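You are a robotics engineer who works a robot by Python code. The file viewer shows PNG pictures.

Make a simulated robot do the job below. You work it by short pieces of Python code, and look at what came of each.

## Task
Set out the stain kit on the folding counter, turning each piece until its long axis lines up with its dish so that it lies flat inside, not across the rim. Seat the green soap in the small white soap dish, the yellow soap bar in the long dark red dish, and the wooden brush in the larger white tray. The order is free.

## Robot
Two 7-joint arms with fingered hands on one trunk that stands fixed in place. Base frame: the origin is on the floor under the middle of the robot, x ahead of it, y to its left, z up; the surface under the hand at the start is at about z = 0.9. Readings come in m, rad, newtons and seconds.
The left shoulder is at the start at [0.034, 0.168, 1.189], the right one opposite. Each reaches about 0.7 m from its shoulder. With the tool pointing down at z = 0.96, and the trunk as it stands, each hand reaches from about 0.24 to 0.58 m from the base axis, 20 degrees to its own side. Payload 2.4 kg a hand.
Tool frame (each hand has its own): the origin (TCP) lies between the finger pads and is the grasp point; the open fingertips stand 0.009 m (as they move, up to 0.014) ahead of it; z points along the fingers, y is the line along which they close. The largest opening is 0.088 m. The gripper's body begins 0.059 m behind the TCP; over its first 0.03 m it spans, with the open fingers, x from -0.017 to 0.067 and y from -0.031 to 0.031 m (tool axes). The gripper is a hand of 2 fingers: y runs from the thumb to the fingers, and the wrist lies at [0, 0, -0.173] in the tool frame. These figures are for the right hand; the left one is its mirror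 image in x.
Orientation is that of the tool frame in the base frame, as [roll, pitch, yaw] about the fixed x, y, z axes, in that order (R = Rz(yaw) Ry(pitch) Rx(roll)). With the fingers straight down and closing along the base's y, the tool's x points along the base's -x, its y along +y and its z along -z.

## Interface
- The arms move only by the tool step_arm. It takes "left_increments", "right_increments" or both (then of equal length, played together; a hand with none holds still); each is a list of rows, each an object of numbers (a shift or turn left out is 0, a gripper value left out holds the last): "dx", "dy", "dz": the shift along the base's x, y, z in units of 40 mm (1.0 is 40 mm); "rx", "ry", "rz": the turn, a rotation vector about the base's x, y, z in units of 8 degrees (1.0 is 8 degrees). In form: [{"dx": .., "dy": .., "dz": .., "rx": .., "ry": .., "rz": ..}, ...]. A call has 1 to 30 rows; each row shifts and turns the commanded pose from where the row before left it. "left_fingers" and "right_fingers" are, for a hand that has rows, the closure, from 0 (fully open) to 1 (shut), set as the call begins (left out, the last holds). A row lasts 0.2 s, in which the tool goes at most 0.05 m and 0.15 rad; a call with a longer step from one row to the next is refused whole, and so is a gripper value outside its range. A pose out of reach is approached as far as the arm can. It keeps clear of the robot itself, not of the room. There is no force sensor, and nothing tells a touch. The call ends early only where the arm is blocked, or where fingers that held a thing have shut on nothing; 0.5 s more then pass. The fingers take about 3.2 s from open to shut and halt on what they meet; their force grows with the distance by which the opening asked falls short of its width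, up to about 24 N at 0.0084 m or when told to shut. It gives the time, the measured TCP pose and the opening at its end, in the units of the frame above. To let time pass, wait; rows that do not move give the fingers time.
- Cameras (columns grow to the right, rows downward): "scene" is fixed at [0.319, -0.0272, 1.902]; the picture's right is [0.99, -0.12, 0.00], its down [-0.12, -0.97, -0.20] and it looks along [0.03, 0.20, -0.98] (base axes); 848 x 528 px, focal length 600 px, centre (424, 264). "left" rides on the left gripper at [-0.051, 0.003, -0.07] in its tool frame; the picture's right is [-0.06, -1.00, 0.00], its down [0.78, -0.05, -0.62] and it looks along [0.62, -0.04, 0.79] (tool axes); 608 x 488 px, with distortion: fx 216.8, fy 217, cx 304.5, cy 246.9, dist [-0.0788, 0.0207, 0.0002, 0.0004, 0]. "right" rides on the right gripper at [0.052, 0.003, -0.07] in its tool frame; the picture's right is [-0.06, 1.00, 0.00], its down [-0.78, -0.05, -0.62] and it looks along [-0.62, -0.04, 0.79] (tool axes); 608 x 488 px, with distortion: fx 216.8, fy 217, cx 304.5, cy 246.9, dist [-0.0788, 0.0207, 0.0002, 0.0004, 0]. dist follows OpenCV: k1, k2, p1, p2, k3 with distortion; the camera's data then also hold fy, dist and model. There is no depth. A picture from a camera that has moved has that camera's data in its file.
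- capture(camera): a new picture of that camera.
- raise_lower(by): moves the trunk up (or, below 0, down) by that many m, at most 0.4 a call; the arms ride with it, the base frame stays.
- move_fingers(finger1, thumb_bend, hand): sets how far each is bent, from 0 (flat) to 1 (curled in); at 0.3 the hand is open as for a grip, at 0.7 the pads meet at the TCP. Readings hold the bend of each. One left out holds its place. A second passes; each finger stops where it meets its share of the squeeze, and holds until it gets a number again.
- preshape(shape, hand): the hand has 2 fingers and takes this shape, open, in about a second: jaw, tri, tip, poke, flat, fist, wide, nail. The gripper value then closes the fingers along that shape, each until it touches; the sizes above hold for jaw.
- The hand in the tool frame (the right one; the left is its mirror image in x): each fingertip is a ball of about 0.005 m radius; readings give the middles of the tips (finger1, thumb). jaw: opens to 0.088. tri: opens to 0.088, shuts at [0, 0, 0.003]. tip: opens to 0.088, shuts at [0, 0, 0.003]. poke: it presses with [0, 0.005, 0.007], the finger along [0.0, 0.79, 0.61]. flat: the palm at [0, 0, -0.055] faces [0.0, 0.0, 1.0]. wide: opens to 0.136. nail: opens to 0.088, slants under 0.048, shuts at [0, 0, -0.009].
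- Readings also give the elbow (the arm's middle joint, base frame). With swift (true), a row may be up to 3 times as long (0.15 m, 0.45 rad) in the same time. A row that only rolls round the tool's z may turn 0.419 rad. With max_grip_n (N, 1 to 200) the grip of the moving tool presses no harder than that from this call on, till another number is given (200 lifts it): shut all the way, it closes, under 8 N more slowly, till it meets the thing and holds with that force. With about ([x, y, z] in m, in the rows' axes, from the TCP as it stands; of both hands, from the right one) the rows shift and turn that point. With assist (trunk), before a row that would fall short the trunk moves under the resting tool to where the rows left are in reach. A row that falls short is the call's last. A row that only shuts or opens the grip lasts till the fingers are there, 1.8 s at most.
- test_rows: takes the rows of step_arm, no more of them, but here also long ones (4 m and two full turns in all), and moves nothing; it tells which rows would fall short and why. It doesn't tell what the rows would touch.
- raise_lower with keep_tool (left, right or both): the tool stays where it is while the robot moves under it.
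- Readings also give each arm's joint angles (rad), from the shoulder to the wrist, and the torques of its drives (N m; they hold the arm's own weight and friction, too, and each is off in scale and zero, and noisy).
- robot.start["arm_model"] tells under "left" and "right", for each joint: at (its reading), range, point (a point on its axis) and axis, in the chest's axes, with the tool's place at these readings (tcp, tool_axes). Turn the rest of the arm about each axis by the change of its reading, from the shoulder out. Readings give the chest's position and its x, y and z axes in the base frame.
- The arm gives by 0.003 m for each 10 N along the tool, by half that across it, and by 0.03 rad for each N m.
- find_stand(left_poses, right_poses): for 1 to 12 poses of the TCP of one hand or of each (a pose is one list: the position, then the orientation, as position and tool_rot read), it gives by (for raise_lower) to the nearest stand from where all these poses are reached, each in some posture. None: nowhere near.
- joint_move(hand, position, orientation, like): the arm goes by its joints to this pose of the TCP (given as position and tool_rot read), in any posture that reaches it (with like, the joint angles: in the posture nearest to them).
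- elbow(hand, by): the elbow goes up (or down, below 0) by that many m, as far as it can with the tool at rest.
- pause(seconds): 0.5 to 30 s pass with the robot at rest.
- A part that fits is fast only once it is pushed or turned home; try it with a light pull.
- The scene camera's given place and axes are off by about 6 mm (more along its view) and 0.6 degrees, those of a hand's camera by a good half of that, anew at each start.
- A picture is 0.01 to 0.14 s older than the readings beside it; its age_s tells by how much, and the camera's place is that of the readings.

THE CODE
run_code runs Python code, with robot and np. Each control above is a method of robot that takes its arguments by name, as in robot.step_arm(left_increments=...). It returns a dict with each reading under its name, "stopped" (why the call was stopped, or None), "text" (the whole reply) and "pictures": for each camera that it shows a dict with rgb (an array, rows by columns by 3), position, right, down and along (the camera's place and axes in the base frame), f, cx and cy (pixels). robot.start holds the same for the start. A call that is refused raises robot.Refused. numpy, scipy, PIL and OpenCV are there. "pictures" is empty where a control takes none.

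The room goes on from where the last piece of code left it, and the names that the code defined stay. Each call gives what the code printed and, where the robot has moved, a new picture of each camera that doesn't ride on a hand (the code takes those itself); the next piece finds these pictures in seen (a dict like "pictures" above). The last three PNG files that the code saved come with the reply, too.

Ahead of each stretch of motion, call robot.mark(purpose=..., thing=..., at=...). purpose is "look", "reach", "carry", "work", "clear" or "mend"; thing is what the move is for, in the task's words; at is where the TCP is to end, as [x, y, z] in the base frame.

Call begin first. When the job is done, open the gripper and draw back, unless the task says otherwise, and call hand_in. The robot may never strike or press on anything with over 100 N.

Request:
begin()

```text
The code runs in /workdir/runs/start0.
time: 0.0
left_position: [0.3828, 0.2863, 1.159]
left_tool_rot: [-3.139, -0.001, 3.141]
left_gripper_width: 0.0875
left_shape: jaw
left_bend: [0.3, 0.3]
left_fingertips: [[-0.0003, 0.0487, 0.0034], [-0.0001, -0.05, 0.003]]
left_joint angles: [1.815, 1.08, -1.283, 1.66, -1.431, 2.012, -0.946]
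left_joint torques: [7.0, -1.0, 2.99, -0.49, 0.03, 0.04, -0.04]
left_elbow: [0.1818, 0.3939, 1.2246]
right_position: [0.3568, -0.0263, 1.2049]
right_tool_rot: [-3.14, 0.0, -3.14]
right_gripper_width: 0.088
right_shape: jaw
right_bend: [0.3, 0.3]
right_fingertips: [[-0.0005, 0.0492, 0.0037], [-0.0001, -0.0488, 0.0028]]
right_joint angles: [1.887, 0.368, -1.194, 1.634, 1.868, -2.011, -0.192]
right_joint torques: [10.33, -0.14, 2.97, -0.55, -0.03, -0.1, -0.09]
right_elbow: [0.2823, -0.2416, 1.2667]
trunk travel left (down, up): [-0.418, 0.432]
chest position: [0.0186, 0.0011, 1.1889]
chest axes: [[0.9982, -0.0001, -0.0596], [0.0, 1.0, -0.0011], [0.0596, 0.0011, 0.9982]]
at 0 s; pictures: scene
```

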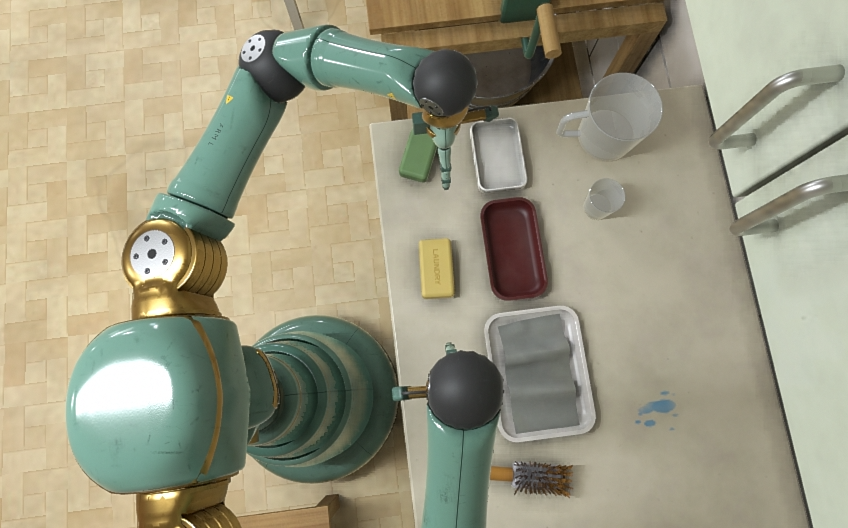

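```python
from PIL import Image
import cv2
print(robot.start.keys())
s=robot.start['pictures']['scene']
print({k:v for k,v in s.items() if k!='rgb'})
Image.fromarray(s['rgb']).crop((350,60,700,528)).resize((1050,1404),Image.LANCZOS).save('s.png')
L=robot.capture(camera='left'); R=robot.capture(camera='right')
pl=L['pictures']['left']; pr=R['pictures']['right']
print({k:v for k,v in pl.items() if k!='rgb'});print({k:v for k,v in pr.items() if k!='rgb'})
Image.fromarray(pl['rgb']).resize((1216,976),Image.LANCZOS).save('l.png');Image.fromarray(pr['rgb']).resize((1216,976),Image.LANCZOS).save('r.png')
print(robot.start['arm_model'])
```

```text
dict_keys(['stopped', 'text', 'time', 'left_position', 'left_tool_rot', 'left_gripper_width', 'left_shape', 'left_bend', 'left_fingertips', 'left_joint angles', 'left_joint torques', 'left_elbow', 'right_position', 'right_tool_rot', 'right_gripper_width', 'right_shape', 'right_bend', 'right_fingertips', 'right_joint angles', 'right_joint torques', 'right_elbow', 'trunk travel left (down, up)', 'chest position', 'chest axes', 'pictures', 'arm_model'])
{'position': array([ 0.319 , -0.0272,  1.902 ]), 'right': array([ 0.9923, -0.1241,  0.    ]), 'down': array([-0.1216, -0.972 , -0.2011]), 'along': array([ 0.025 ,  0.1996, -0.9796]), 'f': 600.3, 'cx': 424.0, 'cy': 264.0, 'age_s': 0.075}
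{'position': array([0.4342, 0.2902, 1.2289]), 'right': array([ 0.0607, -0.9982,  0.0016]), 'down': array([-0.7827, -0.0466,  0.6207]), 'along': array([-0.6194, -0.0389, -0.7841]), 'f': 216.8, 'cx': 304.5, 'cy': 246.9, 'fy': 217.0, 'dist': array([-0.0788,  0.0207,  0.0002,  0.0004,  0.    ]), 'model': 'radial', 'age_s': 0.03}
{'position': array([ 0.304 , -0.0234,  1.2744]), 'right': array([ 0.0597,  0.9982, -0.0022]), 'down': array([ 0.7851, -0.0456,  0.6176]), 'along': array([ 0.6165, -0.0386, -0.7864]), 'f': 216.8, 'cx': 304.5, 'cy': 246.9, 'fy': 217.0, 'dist': array([-0.0788,  0.0207,  0.0002,  0.0004,  0.    ]), 'model': 'radial', 'age_s': 0.052}
{'left': {'at': [1.81514, 1.08001, -1.28212, 1.66033, -1.43134, 2.01167, -0.94614], 'range': [[-1.15192, 2.96706], [-0.40143, 2.56563], [-2.56563, 2.56563], [0.03491, 2.51327], [-2.86234, 2.86234], [-2.00713, 2.00713], [-3.00197, 3.00197]], 'point': [[0.0158, 0.1025, 0.0003], [0.0158, 0.1666, 0.0004], [0.0528, 0.2381, 0.0099], [0.1599, 0.3926, 0.0452], [0.2306, 0.3734, 0.0872], [0.3504, 0.2835, 0.1671], [0.3538, 0.2836, 0.1122]], 'axis': [[0.0001, -1.0, -0.0011], [-0.2454, -0.001, 0.9694], [-0.4568, -0.8819, -0.1166], [0.4787, -0.1332, -0.8678], [-0.7059, 0.5293, -0.4707], [0.5835, 0.8113, 0.0372], [-0.062, -0.0012, 0.9981]], 'slides': [False, False, False, False, False, False, False], 'tcp': [0.3611, 0.2837, -0.0057], 'tool_axes': [[-0.9981, -0.0002, -0.062], [-0.0002, 1.0, 0.0012], [0.062, 0.0012, -0.9981]]}, 'right': {'at': [1.8874, 0.36809, -1.1945, 1.63398, 1.86785, -2.0101, -0.19286], 'range': [[-1.15192, 2.96706], [-0.40143, 2.56563], [-2.56563, 2.56563], [0.03491, 2.51327], [-2.86234, 2.86234], [-2.00713, 2.00713], [-3.00197, 3.00197]], 'point': [[0.0158, -0.105, 0.0001], [0.0158, -0.1691, 0.0], [0.0876, -0.1983, 0.0238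], [0.2608, -0.2426, 0.0919], [0.2971, -0.18, 0.1355], [0.3218, -0.0293, 0.2094], [0.3252, -0.0292, 0.1545]], 'axis': [[0.0001, -1.0, -0.0011], [0.3148, 0.001, -0.9492], [0.8856, -0.3601, 0.2933], [-0.4182, -0.3438, 0.8408], [0.1455, 0.8883, 0.4356], [0.9798, -0.1906, 0.0613], [0.0625, 0.0003, -0.998]], 'slides': [False, False, False, False, False, False, False], 'tcp': [0.3326, -0.0292, 0.0367], 'tool_axes': [[-0.998, -0.001, -0.0625], [-0.0011, 1.0, 0.0003], [0.0625, 0.0003, -0.998]]}}
at 0 s; pictures: s.png, l.png, r.png
```

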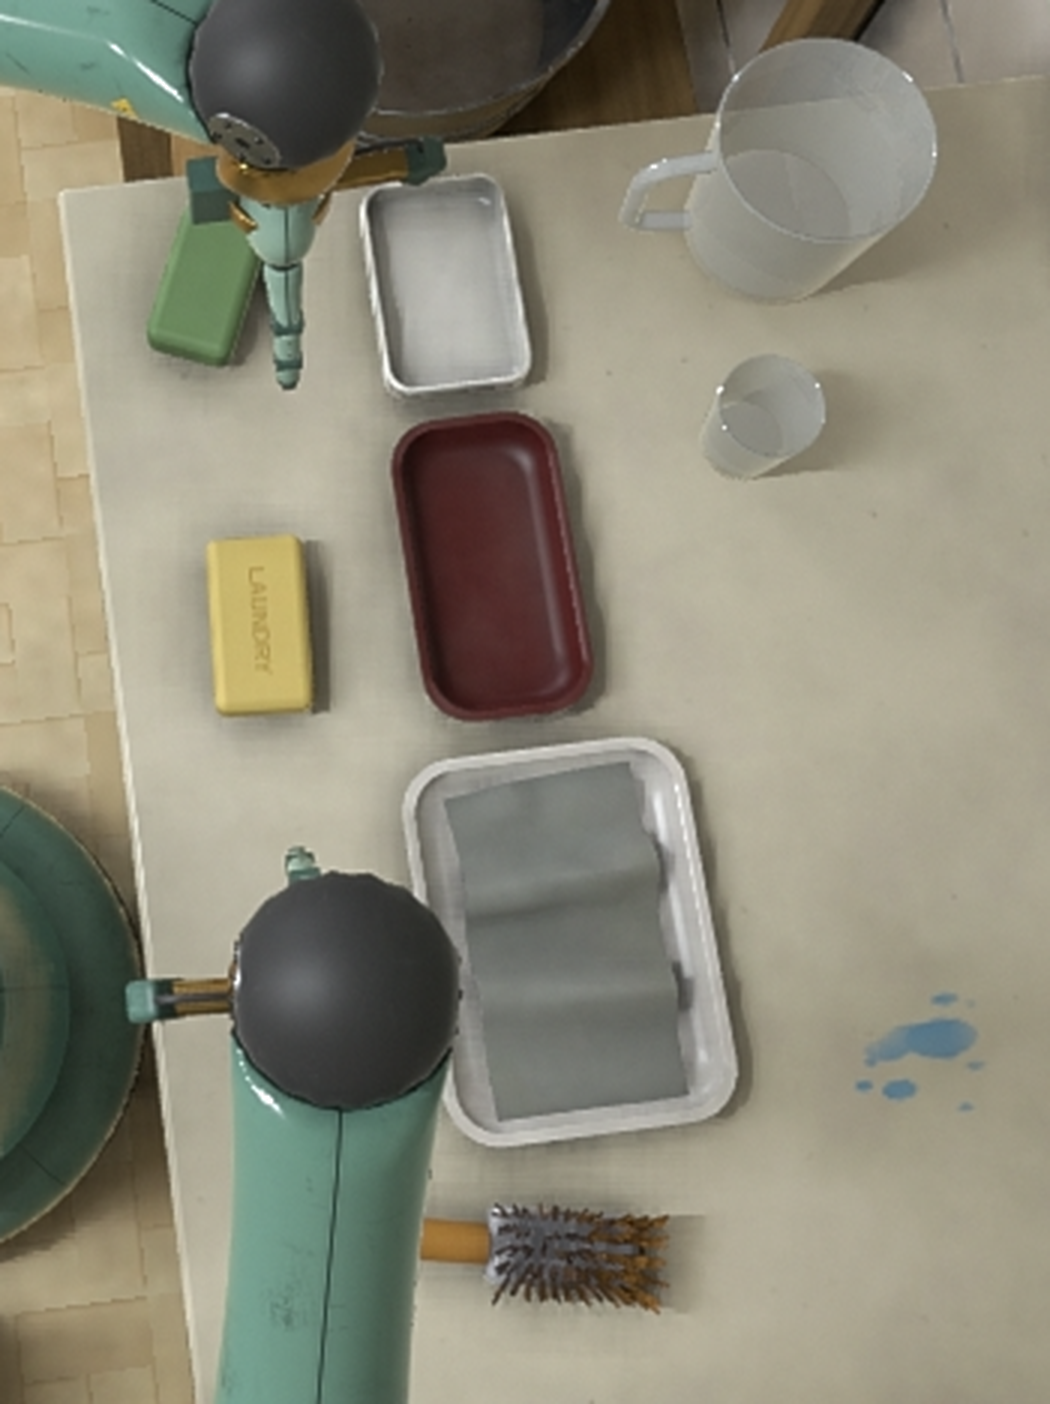

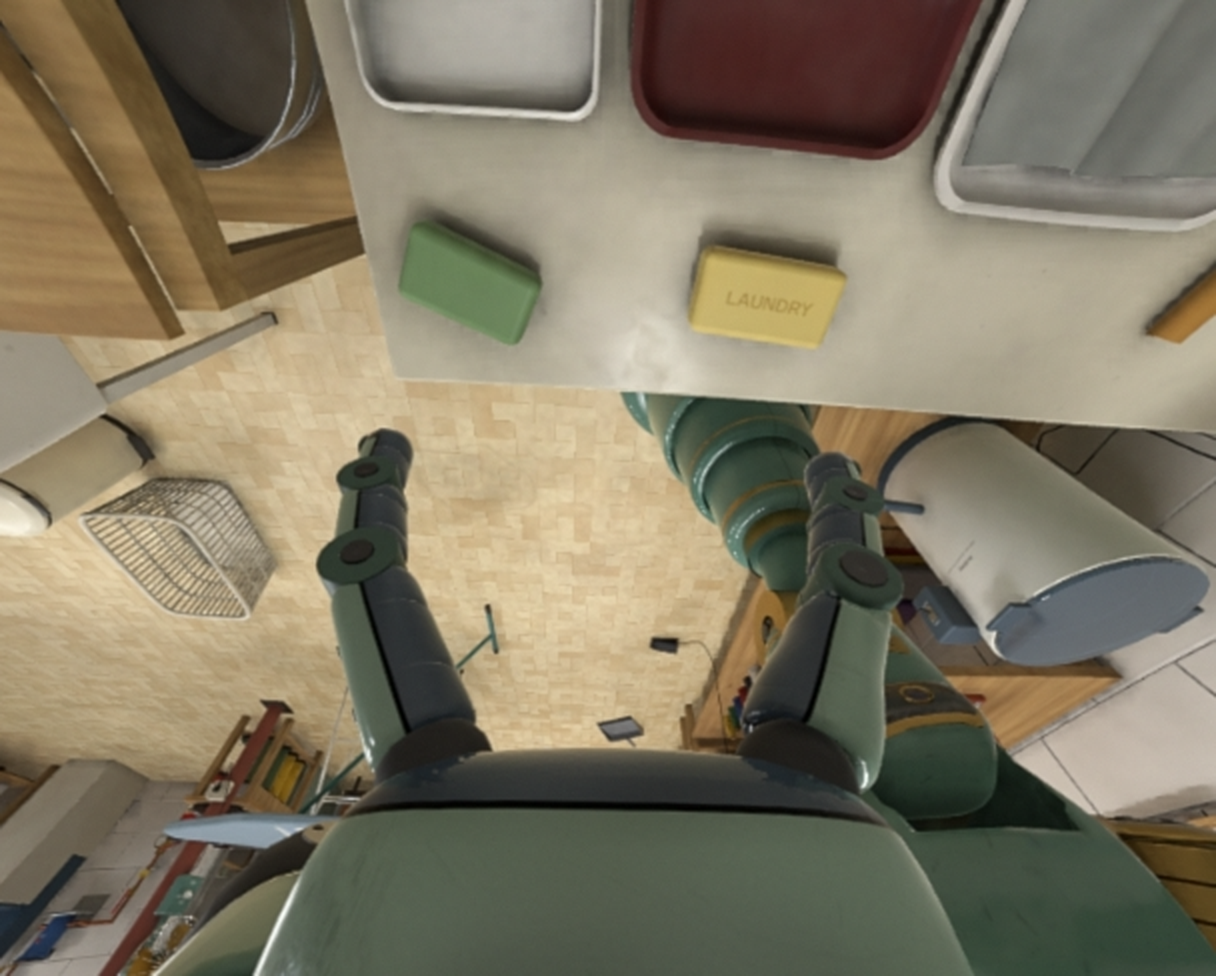

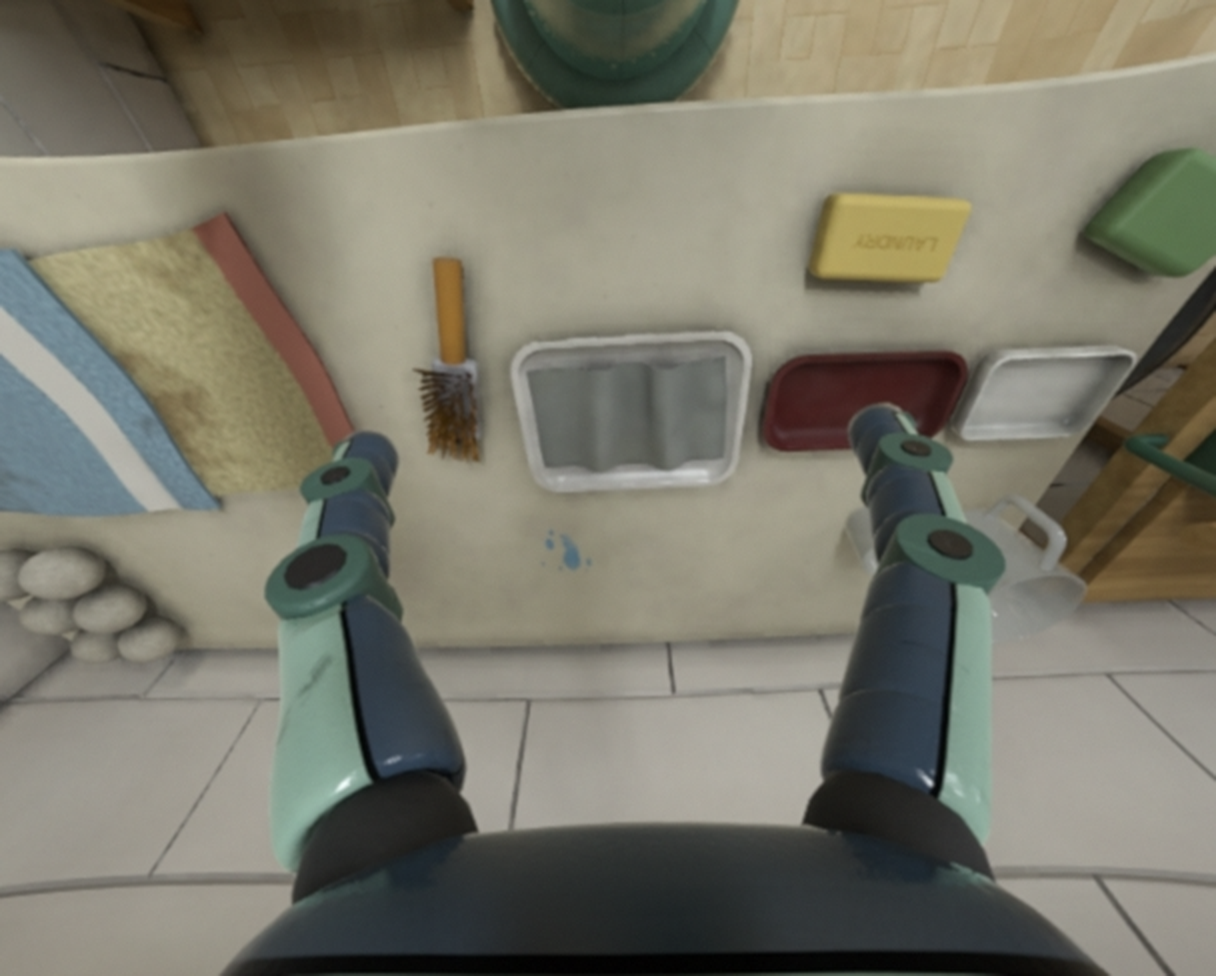

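```python
from PIL import ImageDraw
from scipy.spatial.transform import Rotation as Rot
def ray(p,u,v):
    if 'dist' in p and p['dist'] is not None:
        K=np.array([[p['f'],0,p['cx']],[0,p['fy'],p['cy']],[0,0,1]])
        x,y=cv2.undistortPointsIter(np.array([[[u,v]]],float),K,np.array(p['dist']),None,None,(3,100,1e-9))[0,0]
    else:
        x,y=(u-p['cx'])/p['f'],(v-p['cy'])/p['f']
    d=x*np.array(p['right'])+y*np.array(p['down'])+np.array(p['along'])
    return np.array(p['position']),d/np.linalg.norm(d)
def onz(p,u,v,z):
    o,d=ray(p,u,v); return o+d*(z-o[2])/d[2]
def proj(p,X):
    X=np.atleast_2d(X)-p['position']
    c=np.stack([X@p['right'],X@p['down'],X@p['along']],1)
    if 'dist' in p and p['dist'] is not None:
        K=np.array([[p['f'],0,p['cx']],[0,p['fy'],p['cy']],[0,0,1]])
        return cv2.projectPoints(c,np.zeros(3),np.zeros(3),K,np.array(p['dist']))[0][:,0]
    return c[:,:2]/c[:,2:]*p['f']+[p['cx'],p['cy']]
def tri(obs):
    A=np.zeros((3,3));b=np.zeros(3);rs=[ray(*o) for o in obs]
    for o,d in rs:
        M=np.eye(3)-np.outer(d,d);A+=M;b+=M@o
    X=np.linalg.solve(A,b)
    return X,[round(float(np.linalg.norm(np.cross(X-o,d))),4) for o,d in rs]
def zoom(p,box,k,name,step=10,pts=None,lines=None):
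    x0,y0,x1,y1=box
    im=Image.fromarray(p['rgb']).crop(box).resize(((x1-x0)*k,(y1-y0)*k),Image.BICUBIC)
    d=ImageDraw.Draw(im)
    for u in range((x0//step+1)*step,x1,step):
        X=(u-x0+.5)*k; d.line([(X,0),(X,8)],fill=(255,0,0)); d.text((X-8,10),str(u),fill=(255,0,0))
    for v in range((y0//step+1)*step,y1,step):
        Y=(v-y0+.5)*k; d.line([(0,Y),(8,Y)],fill=(255,0,0)); d.text((10,Y-5),str(v),fill=(255,0,0))
    for u in range((x0//step+1)*step,x1,step):
        for v in range((y0//step+1)*step,y1,step):
            d.point(((u-x0+.5)*k,(v-y0+.5)*k),fill=(255,0,0))
    if pts is not None:
        for u,v in pts:
            X=(u-x0+.5)*k;Y=(v-y0+.5)*k; d.ellipse([X-3,Y-3,X+3,Y+3],outline=(0,0,255))
    if lines is not None:
        for ln,col in lines:
            d.line([((u-x0+.5)*k,(v-y0+.5)*k) for u,v in ln],fill=col)
    im.save(name)
s0=s;pl0=pl;pr0=pr
zoom(s0,(365,105,565,315),6,'a.png')
zoom(pl0,(160,0,480,210),4,'b.png')
zoom(pr0,(370,50,608,240),5,'c.png')
```

```text
at 0 s; pictures: a.png, b.png, c.png
```

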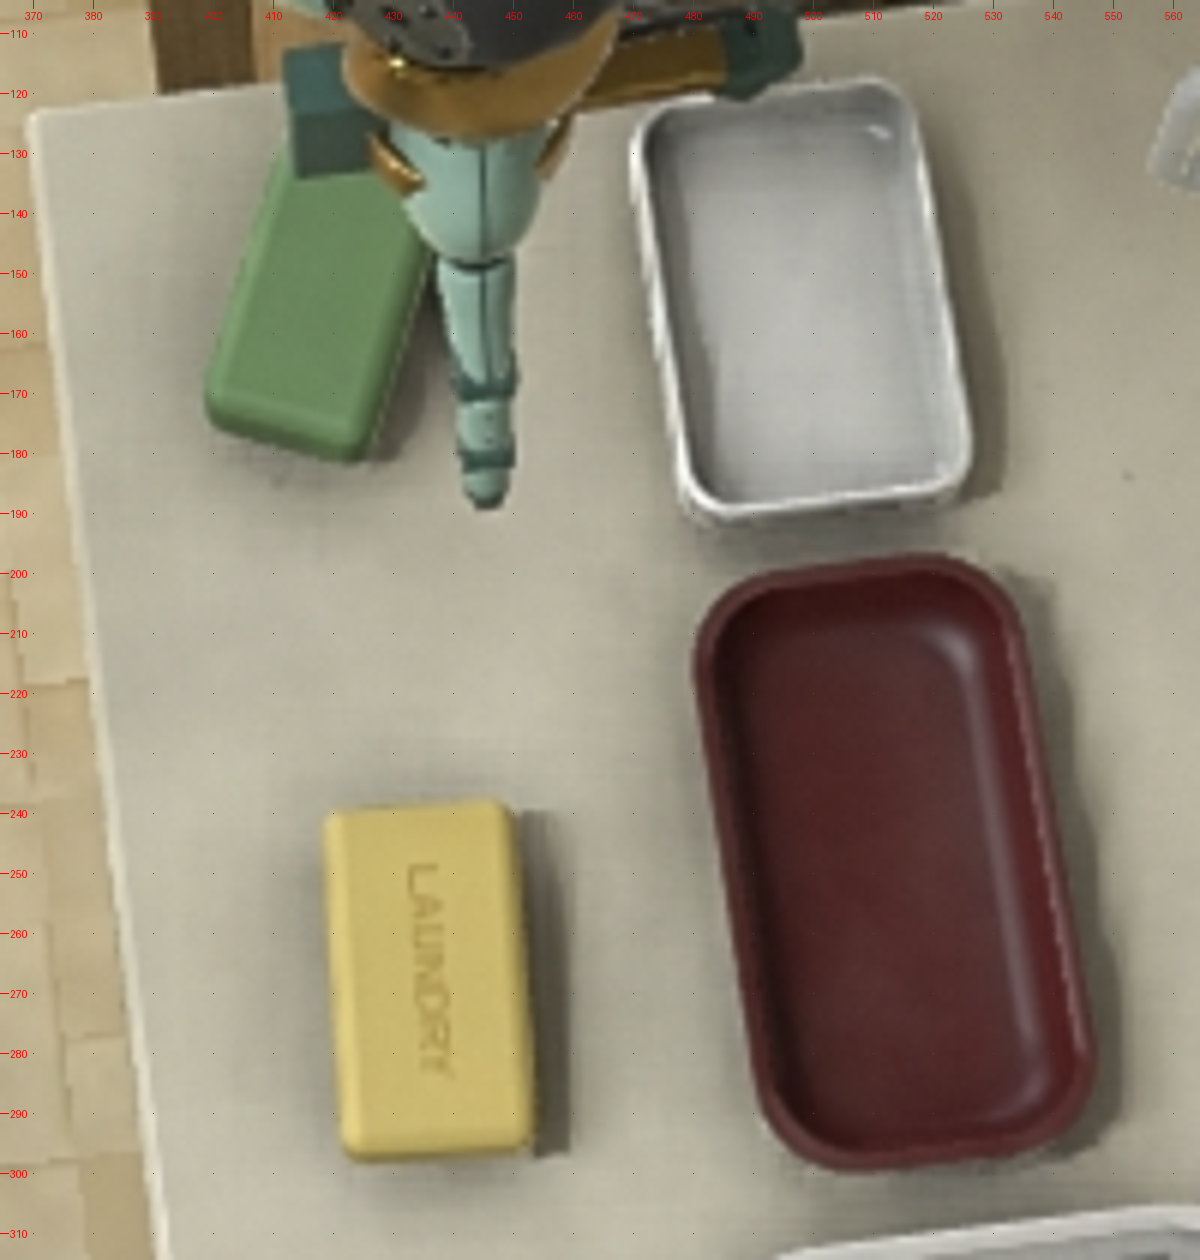

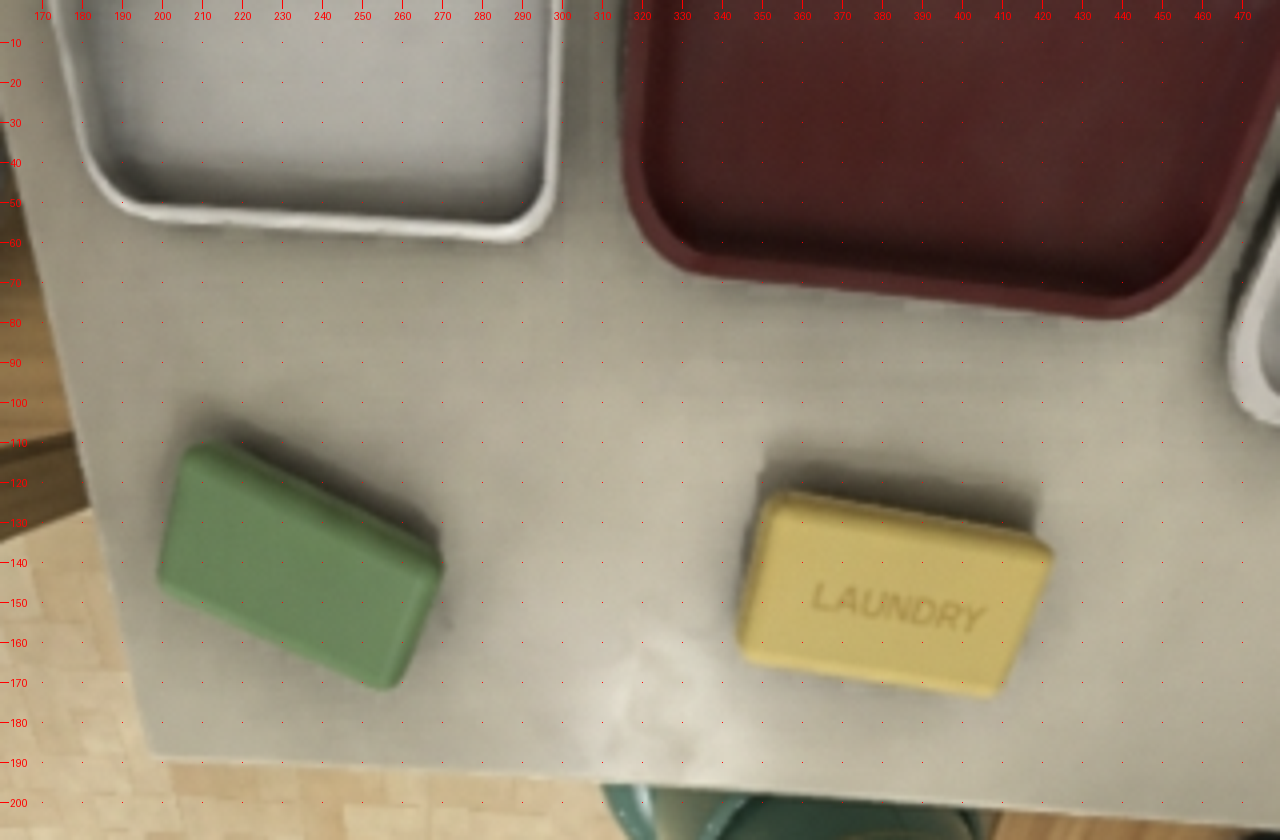

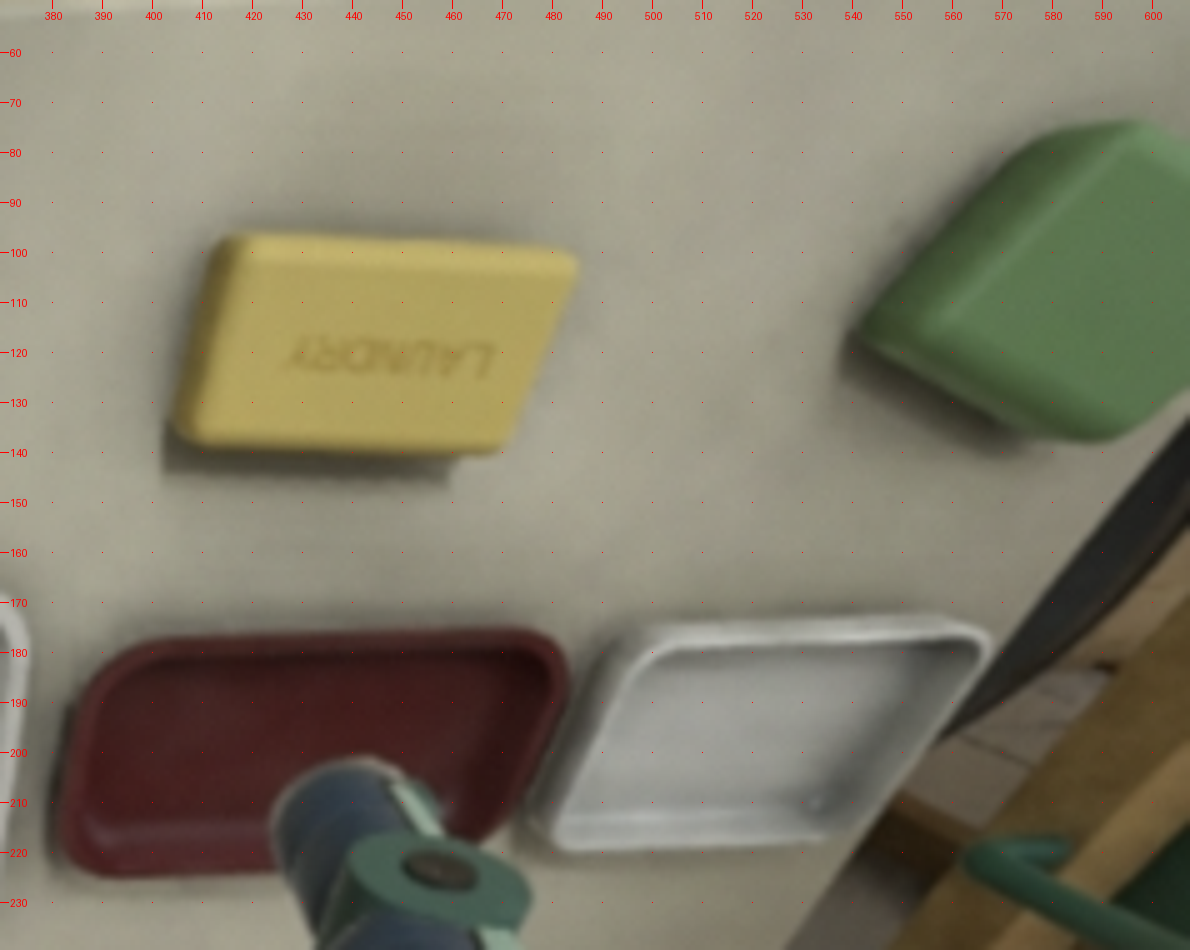

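```python
print('L corner',tri([(s0,432.8,249),(pl0,363,151),(pr0,468,118)]))
print('L corner lr',tri([(pl0,363,151),(pr0,468,118)]))
print('Y foot',tri([(s0,434.8,281.8),(pl0,401.5,157),(pr0,430.5,117.3)]))
print('Y foot lr',tri([(pl0,401.5,157),(pr0,430.5,117.3)]))
print('counter corner',tri([(s0,369,123.5),(pl0,197.5,188.5)]))
print('stain',tri([(s0,663,406),(pr0,286,279.5)]))
print('stain2',tri([(s0,649.5,422.5),(pr0,274.5,272)]))
zoom(s0,(470,295,620,510),6,'a.png')
zoom(pl0,(450,0,608,210),5,'b.png')
zoom(pr0,(190,115,390,260),7,'c.png')
```

```text
L corner (array([0.35928005, 0.20380998, 0.92408138]), [0.0084, 0.004, 0.0085])
L corner lr (array([0.35834219, 0.20835332, 0.92545282]), [0.0049, 0.0049])
Y foot (array([0.35605177, 0.14830441, 0.92271165]), [0.0082, 0.0032, 0.0081])
Y foot lr (array([0.35547468, 0.15298459, 0.92509507]), [0.0042, 0.0042])
counter corner (array([0.27838699, 0.4570449 , 0.88430893]), [0.0052, 0.0052])
stain (array([ 0.70393351, -0.10037193,  0.89369138]), [0.0052, 0.0052])
stain2 (array([ 0.67761003, -0.12484684,  0.8917575 ]), [0.0039, 0.0039])
at 0 s; pictures: a.png, b.png, c.png
```

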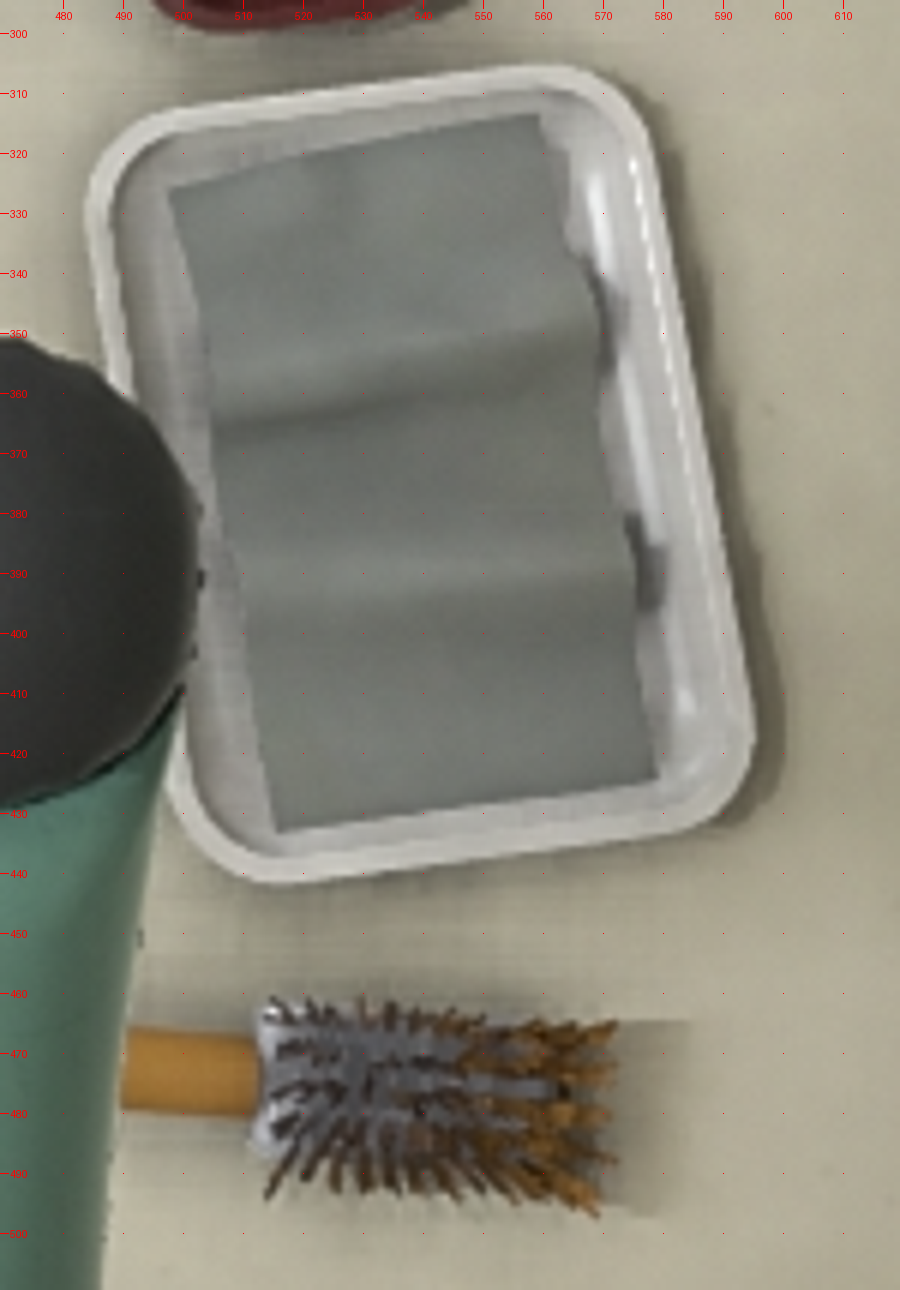

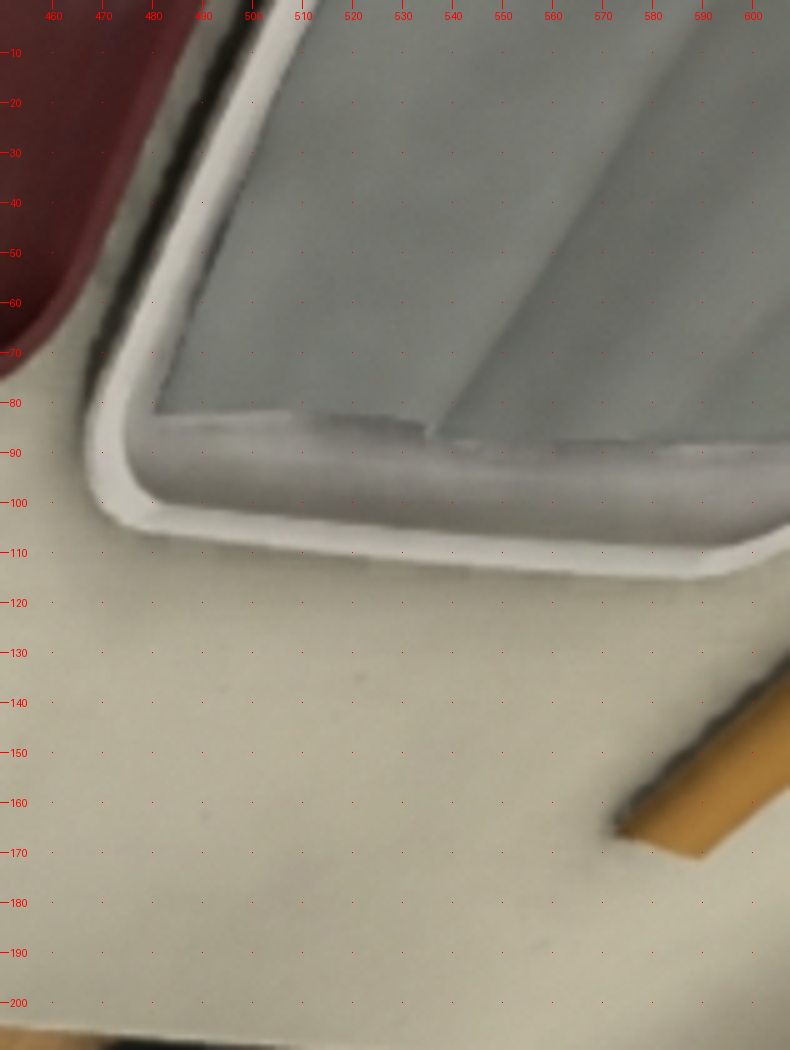

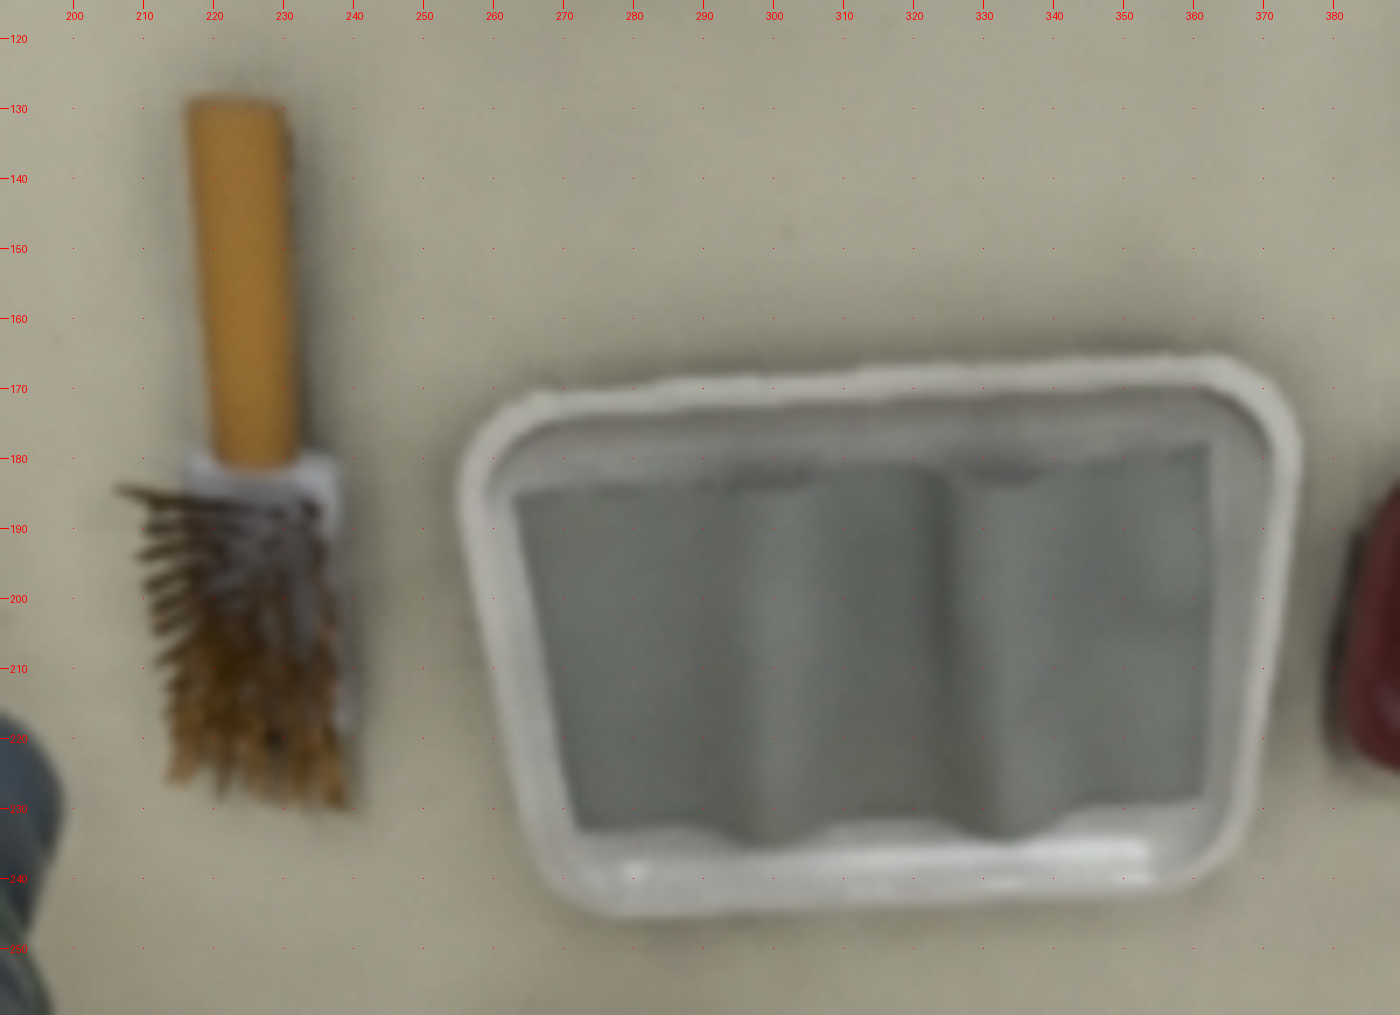

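```python
from scipy.optimize import least_squares
s0['cam']='scene';pl0['cam']='left';pr0['cam']='right'
def corr(p,d):
    q=dict(p);B=np.stack([p['right'],p['down'],p['along']],1)
    q['position']=np.array(p['position'])+B@d[:3]
    B2=B@Rot.from_rotvec(d[3:]).as_matrix()
    q['right'],q['down'],q['along']=B2.T
    return q
PTS={
'L':[(s0,432.8,249),(pl0,363,151),(pr0,468,118)],
'Y':[(s0,434.8,281.8),(pl0,401.5,157),(pr0,430.5,117.3)],
'z_corner':[(s0,369,123.5),(pl0,197.5,188.5)],
'z_st1':[(s0,663,406),(pr0,286,279.5)],
'z_st2':[(s0,649.5,422.5),(pr0,274.5,272)],
'c1':[(s0,497.5,325.8),(pl0,480.3,82.3),(pr0,362.2,177.8)],
'c2':[(s0,559.3,313.5),(pr0,361.3,228.3)],
'c3':[(s0,579,423.8),(pr0,271.8,233.2)],
'c4':[(s0,515.3,433.2),(pr0,262.8,185.2)],
}
FIX=[]
def bundle(PTS,FIX=[],verbose=True):
    names=list(PTS);cams=['scene','left','right']
    X0=np.array([tri(PTS[n])[0] for n in names])
    sig=np.array([[.005,.005,.009]+[np.radians(.5)]*3,[.003]*3+[np.radians(.3)]*3,[.003]*3+[np.radians(.3)]*3])
    def res(x):
        D=x[:18].reshape(3,6);z=x[18];X=x[19:].reshape(-1,3);r=list((D/sig).ravel())
        for n,P in zip(names,X):
            for p,u,v in PTS[n]:
                r+=list((proj(corr(p,D[cams.index(p['cam'])]),P)[0]-[u,v])/0.6)
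            if n.startswith('z_'): r.append((P[2]-z)/0.0005)
        for p,u,v,P,sg in FIX:
            r+=list((proj(corr(p,D[cams.index(p['cam'])]),P)[0]-[u,v])/sg)
        r.append((z-0.9)/0.01)
        return np.array(r)
    o=least_squares(res,np.r_[np.zeros(18),0.9,X0.ravel()],x_scale=0.01)
    D=o.x[:18].reshape(3,6)
    cov=np.linalg.inv(o.jac.T@o.jac); sd=np.sqrt(np.diag(cov))
    if verbose:
        print('cost',o.cost,'z',o.x[18],sd[18]);print(np.round(D[:,:3]*1000,1),np.round(np.degrees(D[:,3:]),2))
        for n,P,e in zip(names,o.x[19:].reshape(-1,3),sd[19:].reshape(-1,3)):print(n,np.round(P,4),np.round(e,4),[np.round(proj(corr(p,D[cams.index(p['cam'])]),P)[0]-[u,v],1).tolist() for p,u,v in PTS[n]])
    return dict(zip(cams,D))
DD=bundle(PTS)
def C(p): return corr(p,DD[p['cam']])
def Rt(r,h): return Rot.from_euler('xyz',r[h+'_tool_rot']).as_matrix()
def tips(r,h): return np.array(r[h+'_position'])+np.array(r[h+'_fingertips'])@Rt(r,h).T
r0=robot.start
for h in('left','right'): print(proj(s0,tips(r0,h)),proj(C(s0),tips(r0,h)))
zoom(s0,(420,160,470,200),16,'a.png',pts=proj(C(s0),tips(r0,'left')))
zoom(s0,(425,330,475,370),16,'b.png',pts=proj(C(s0),tips(r0,'right')))
a=Image.fromarray(s0['rgb']).crop((625,380,690,440)).resize((780,720),Image.BICUBIC)
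b=Image.fromarray(pr0['rgb']).crop((265,255,305,295)).resize((720,720),Image.BICUBIC)
im=Image.new('RGB',(1500,720));im.paste(a,(0,0));im.paste(b,(780,0));im.save('c.png')
```

```text
cost 6.717264601247607 z 0.8986677711913366 0.005211484148059609
[[-2.2 -3.1 -3.8]
 [-0.3  4.5 -1.2]
 [-1.   0.1  5.6]] [[ 0.37 -0.12  0.35]
 [-0.21  0.11 -0.17]
 [-0.02 -0.21  0.14]]
L [0.3582 0.2056 0.9254] [0.0025 0.0026 0.0044] [[-0.4, 0.0], [-0.1, 0.1], [-0.1, 0.4]]
Y [0.355  0.1499 0.9258] [0.0025 0.0025 0.0044] [[0.2, -0.2], [0.0, 0.1], [-0.1, -0.1]]
z_corner [0.2771 0.4577 0.8986] [0.0034 0.0045 0.0052] [[0.3, 0.0], [-0.0, 0.3]]
z_st1 [ 0.6977 -0.0978  0.8987] [0.0049 0.0036 0.0052] [[0.1, -0.2], [-0.4, -0.2]]
z_st2 [ 0.6703 -0.121   0.8987] [0.0047 0.0037 0.0052] [[0.1, 0.1], [0.2, -0.2]]
c1 [0.4496 0.0662 0.9005] [0.0027 0.0026 0.0048] [[-0.1, 0.0], [0.1, -0.1], [0.1, -0.2]]
c2 [0.5557 0.0734 0.9016] [0.0037 0.0029 0.0061] [[-0.1, -0.2], [-0.3, 0.1]]
c3 [ 0.5551 -0.1081  0.904 ] [0.0041 0.0035 0.0066] [[-0.1, 0.3], [0.4, 0.1]]
c4 [ 0.4507 -0.1086  0.9061] [0.0035 0.0035 0.0081] [[-0.0, 0.0], [0.0, 0.0]]
[[437.929335   107.6459668 ]
 [447.46323607 176.89236773]] [[439.82017412 114.69259509]
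 [449.77435789 183.44994743]]
[[451.29019333 339.3945617 ]
 [462.69096056 425.9984717 ]] [[454.81703987 345.39635983]
 [466.78648852 431.75747632]]
at 0 s; pictures: a.png, b.png, c.png
```

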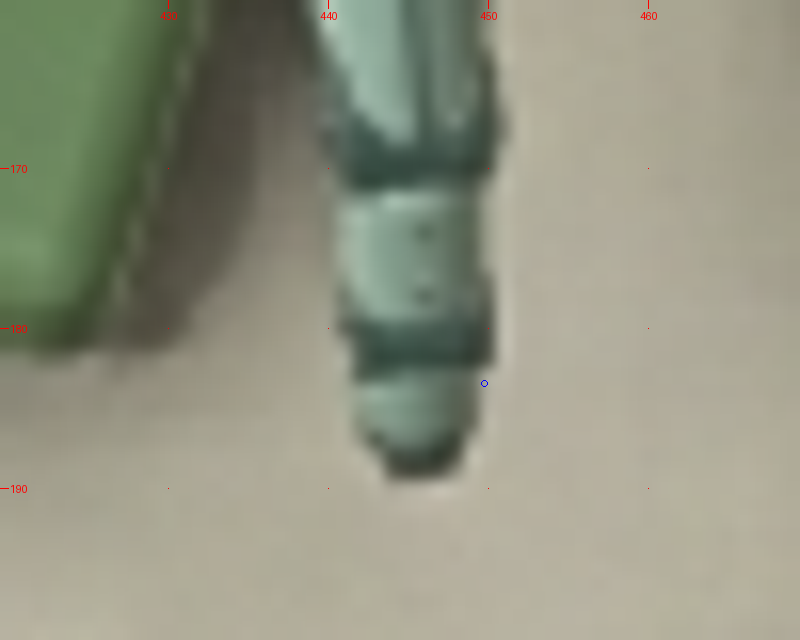

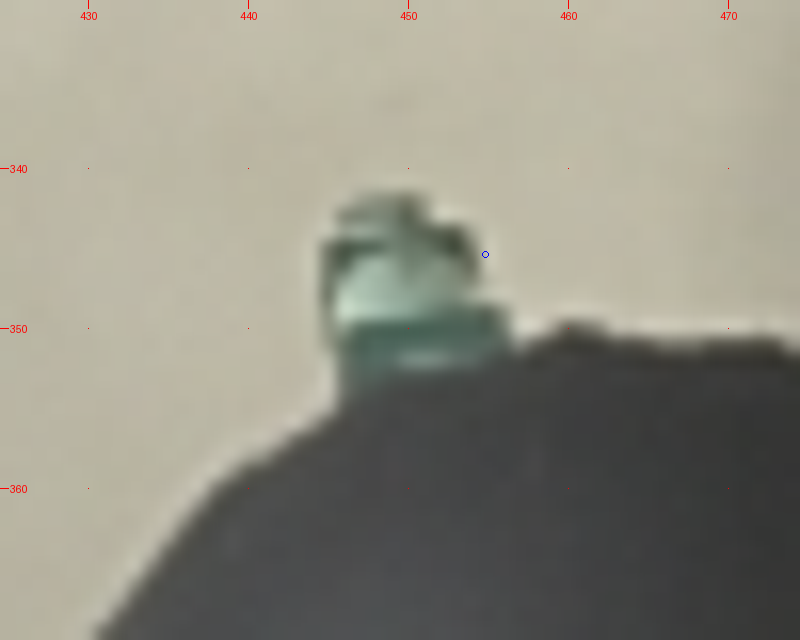

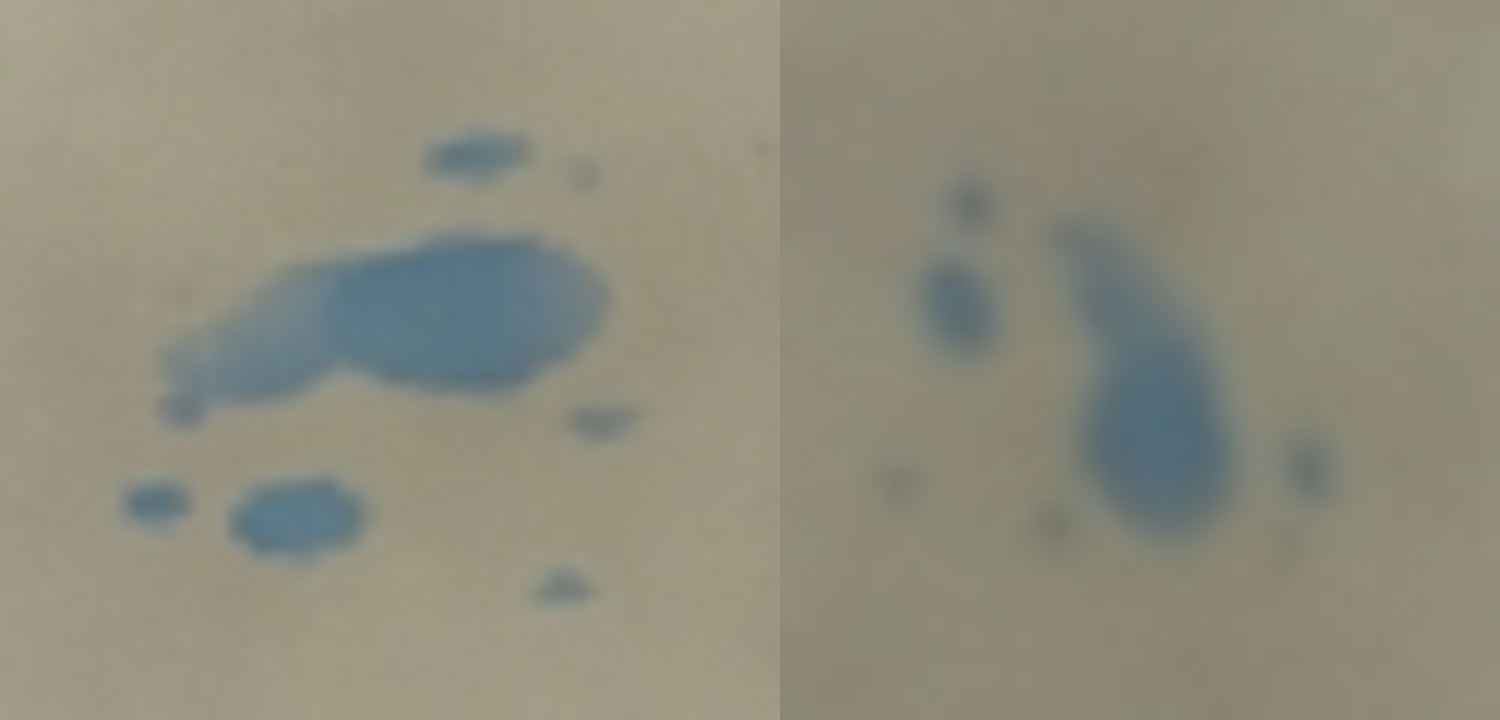

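```python
print(proj(pl0,tips(L,'left')),proj(C(pl0),tips(L,'left')))
print(proj(pr0,tips(R,'right')),proj(C(pr0),tips(R,'right')))
zoom(pl0,(150,195,470,315),5,'a.png',pts=proj(pl0,tips(L,'left')))
zoom(pr0,(130,185,510,315),4,'b.png',pts=proj(pr0,tips(R,'right')))
```

```text
Traceback (most recent call last):
  File "code5", line 2, in <module>
    print(proj(pl0,tips(L,'left')),proj(C(pl0),tips(L,'left')))
                   ~~~~^^^^^^^^^^
  File "code4", line 46, in tips
    def tips(r,h): return np.array(r[h+'_position'])+np.array(r[h+'_fingertips'])@Rt(r,h).T
                                   ~^^^^^^^^^^^^^^^
KeyError: 'left_position'
at 0 s; pictures: none, as the robot has not moved
```

```python
print(L.keys())
print(proj(pl0,tips(r0,'left')),proj(C(pl0),tips(r0,'left')))
print(proj(pr0,tips(r0,'right')),proj(C(pr0),tips(r0,'right')))
zoom(pl0,(150,195,470,315),5,'a.png',pts=proj(pl0,tips(r0,'left')))
zoom(pr0,(130,185,510,315),4,'b.png',pts=proj(pr0,tips(r0,'right')))
```

```text
dict_keys(['stopped', 'text', 'taken', 'pictures'])
[[188.43628416 228.27691272]
 [422.43667687 241.12999717]] [[190.35408006 216.54037267]
 [421.16414771 230.34365991]]
[[422.9863443  233.55312684]
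 [192.42734191 245.39264902]] [[434.01553229 231.94903523]
 [188.83091055 245.1819981 ]]
at 0 s; pictures: a.png, b.png
```

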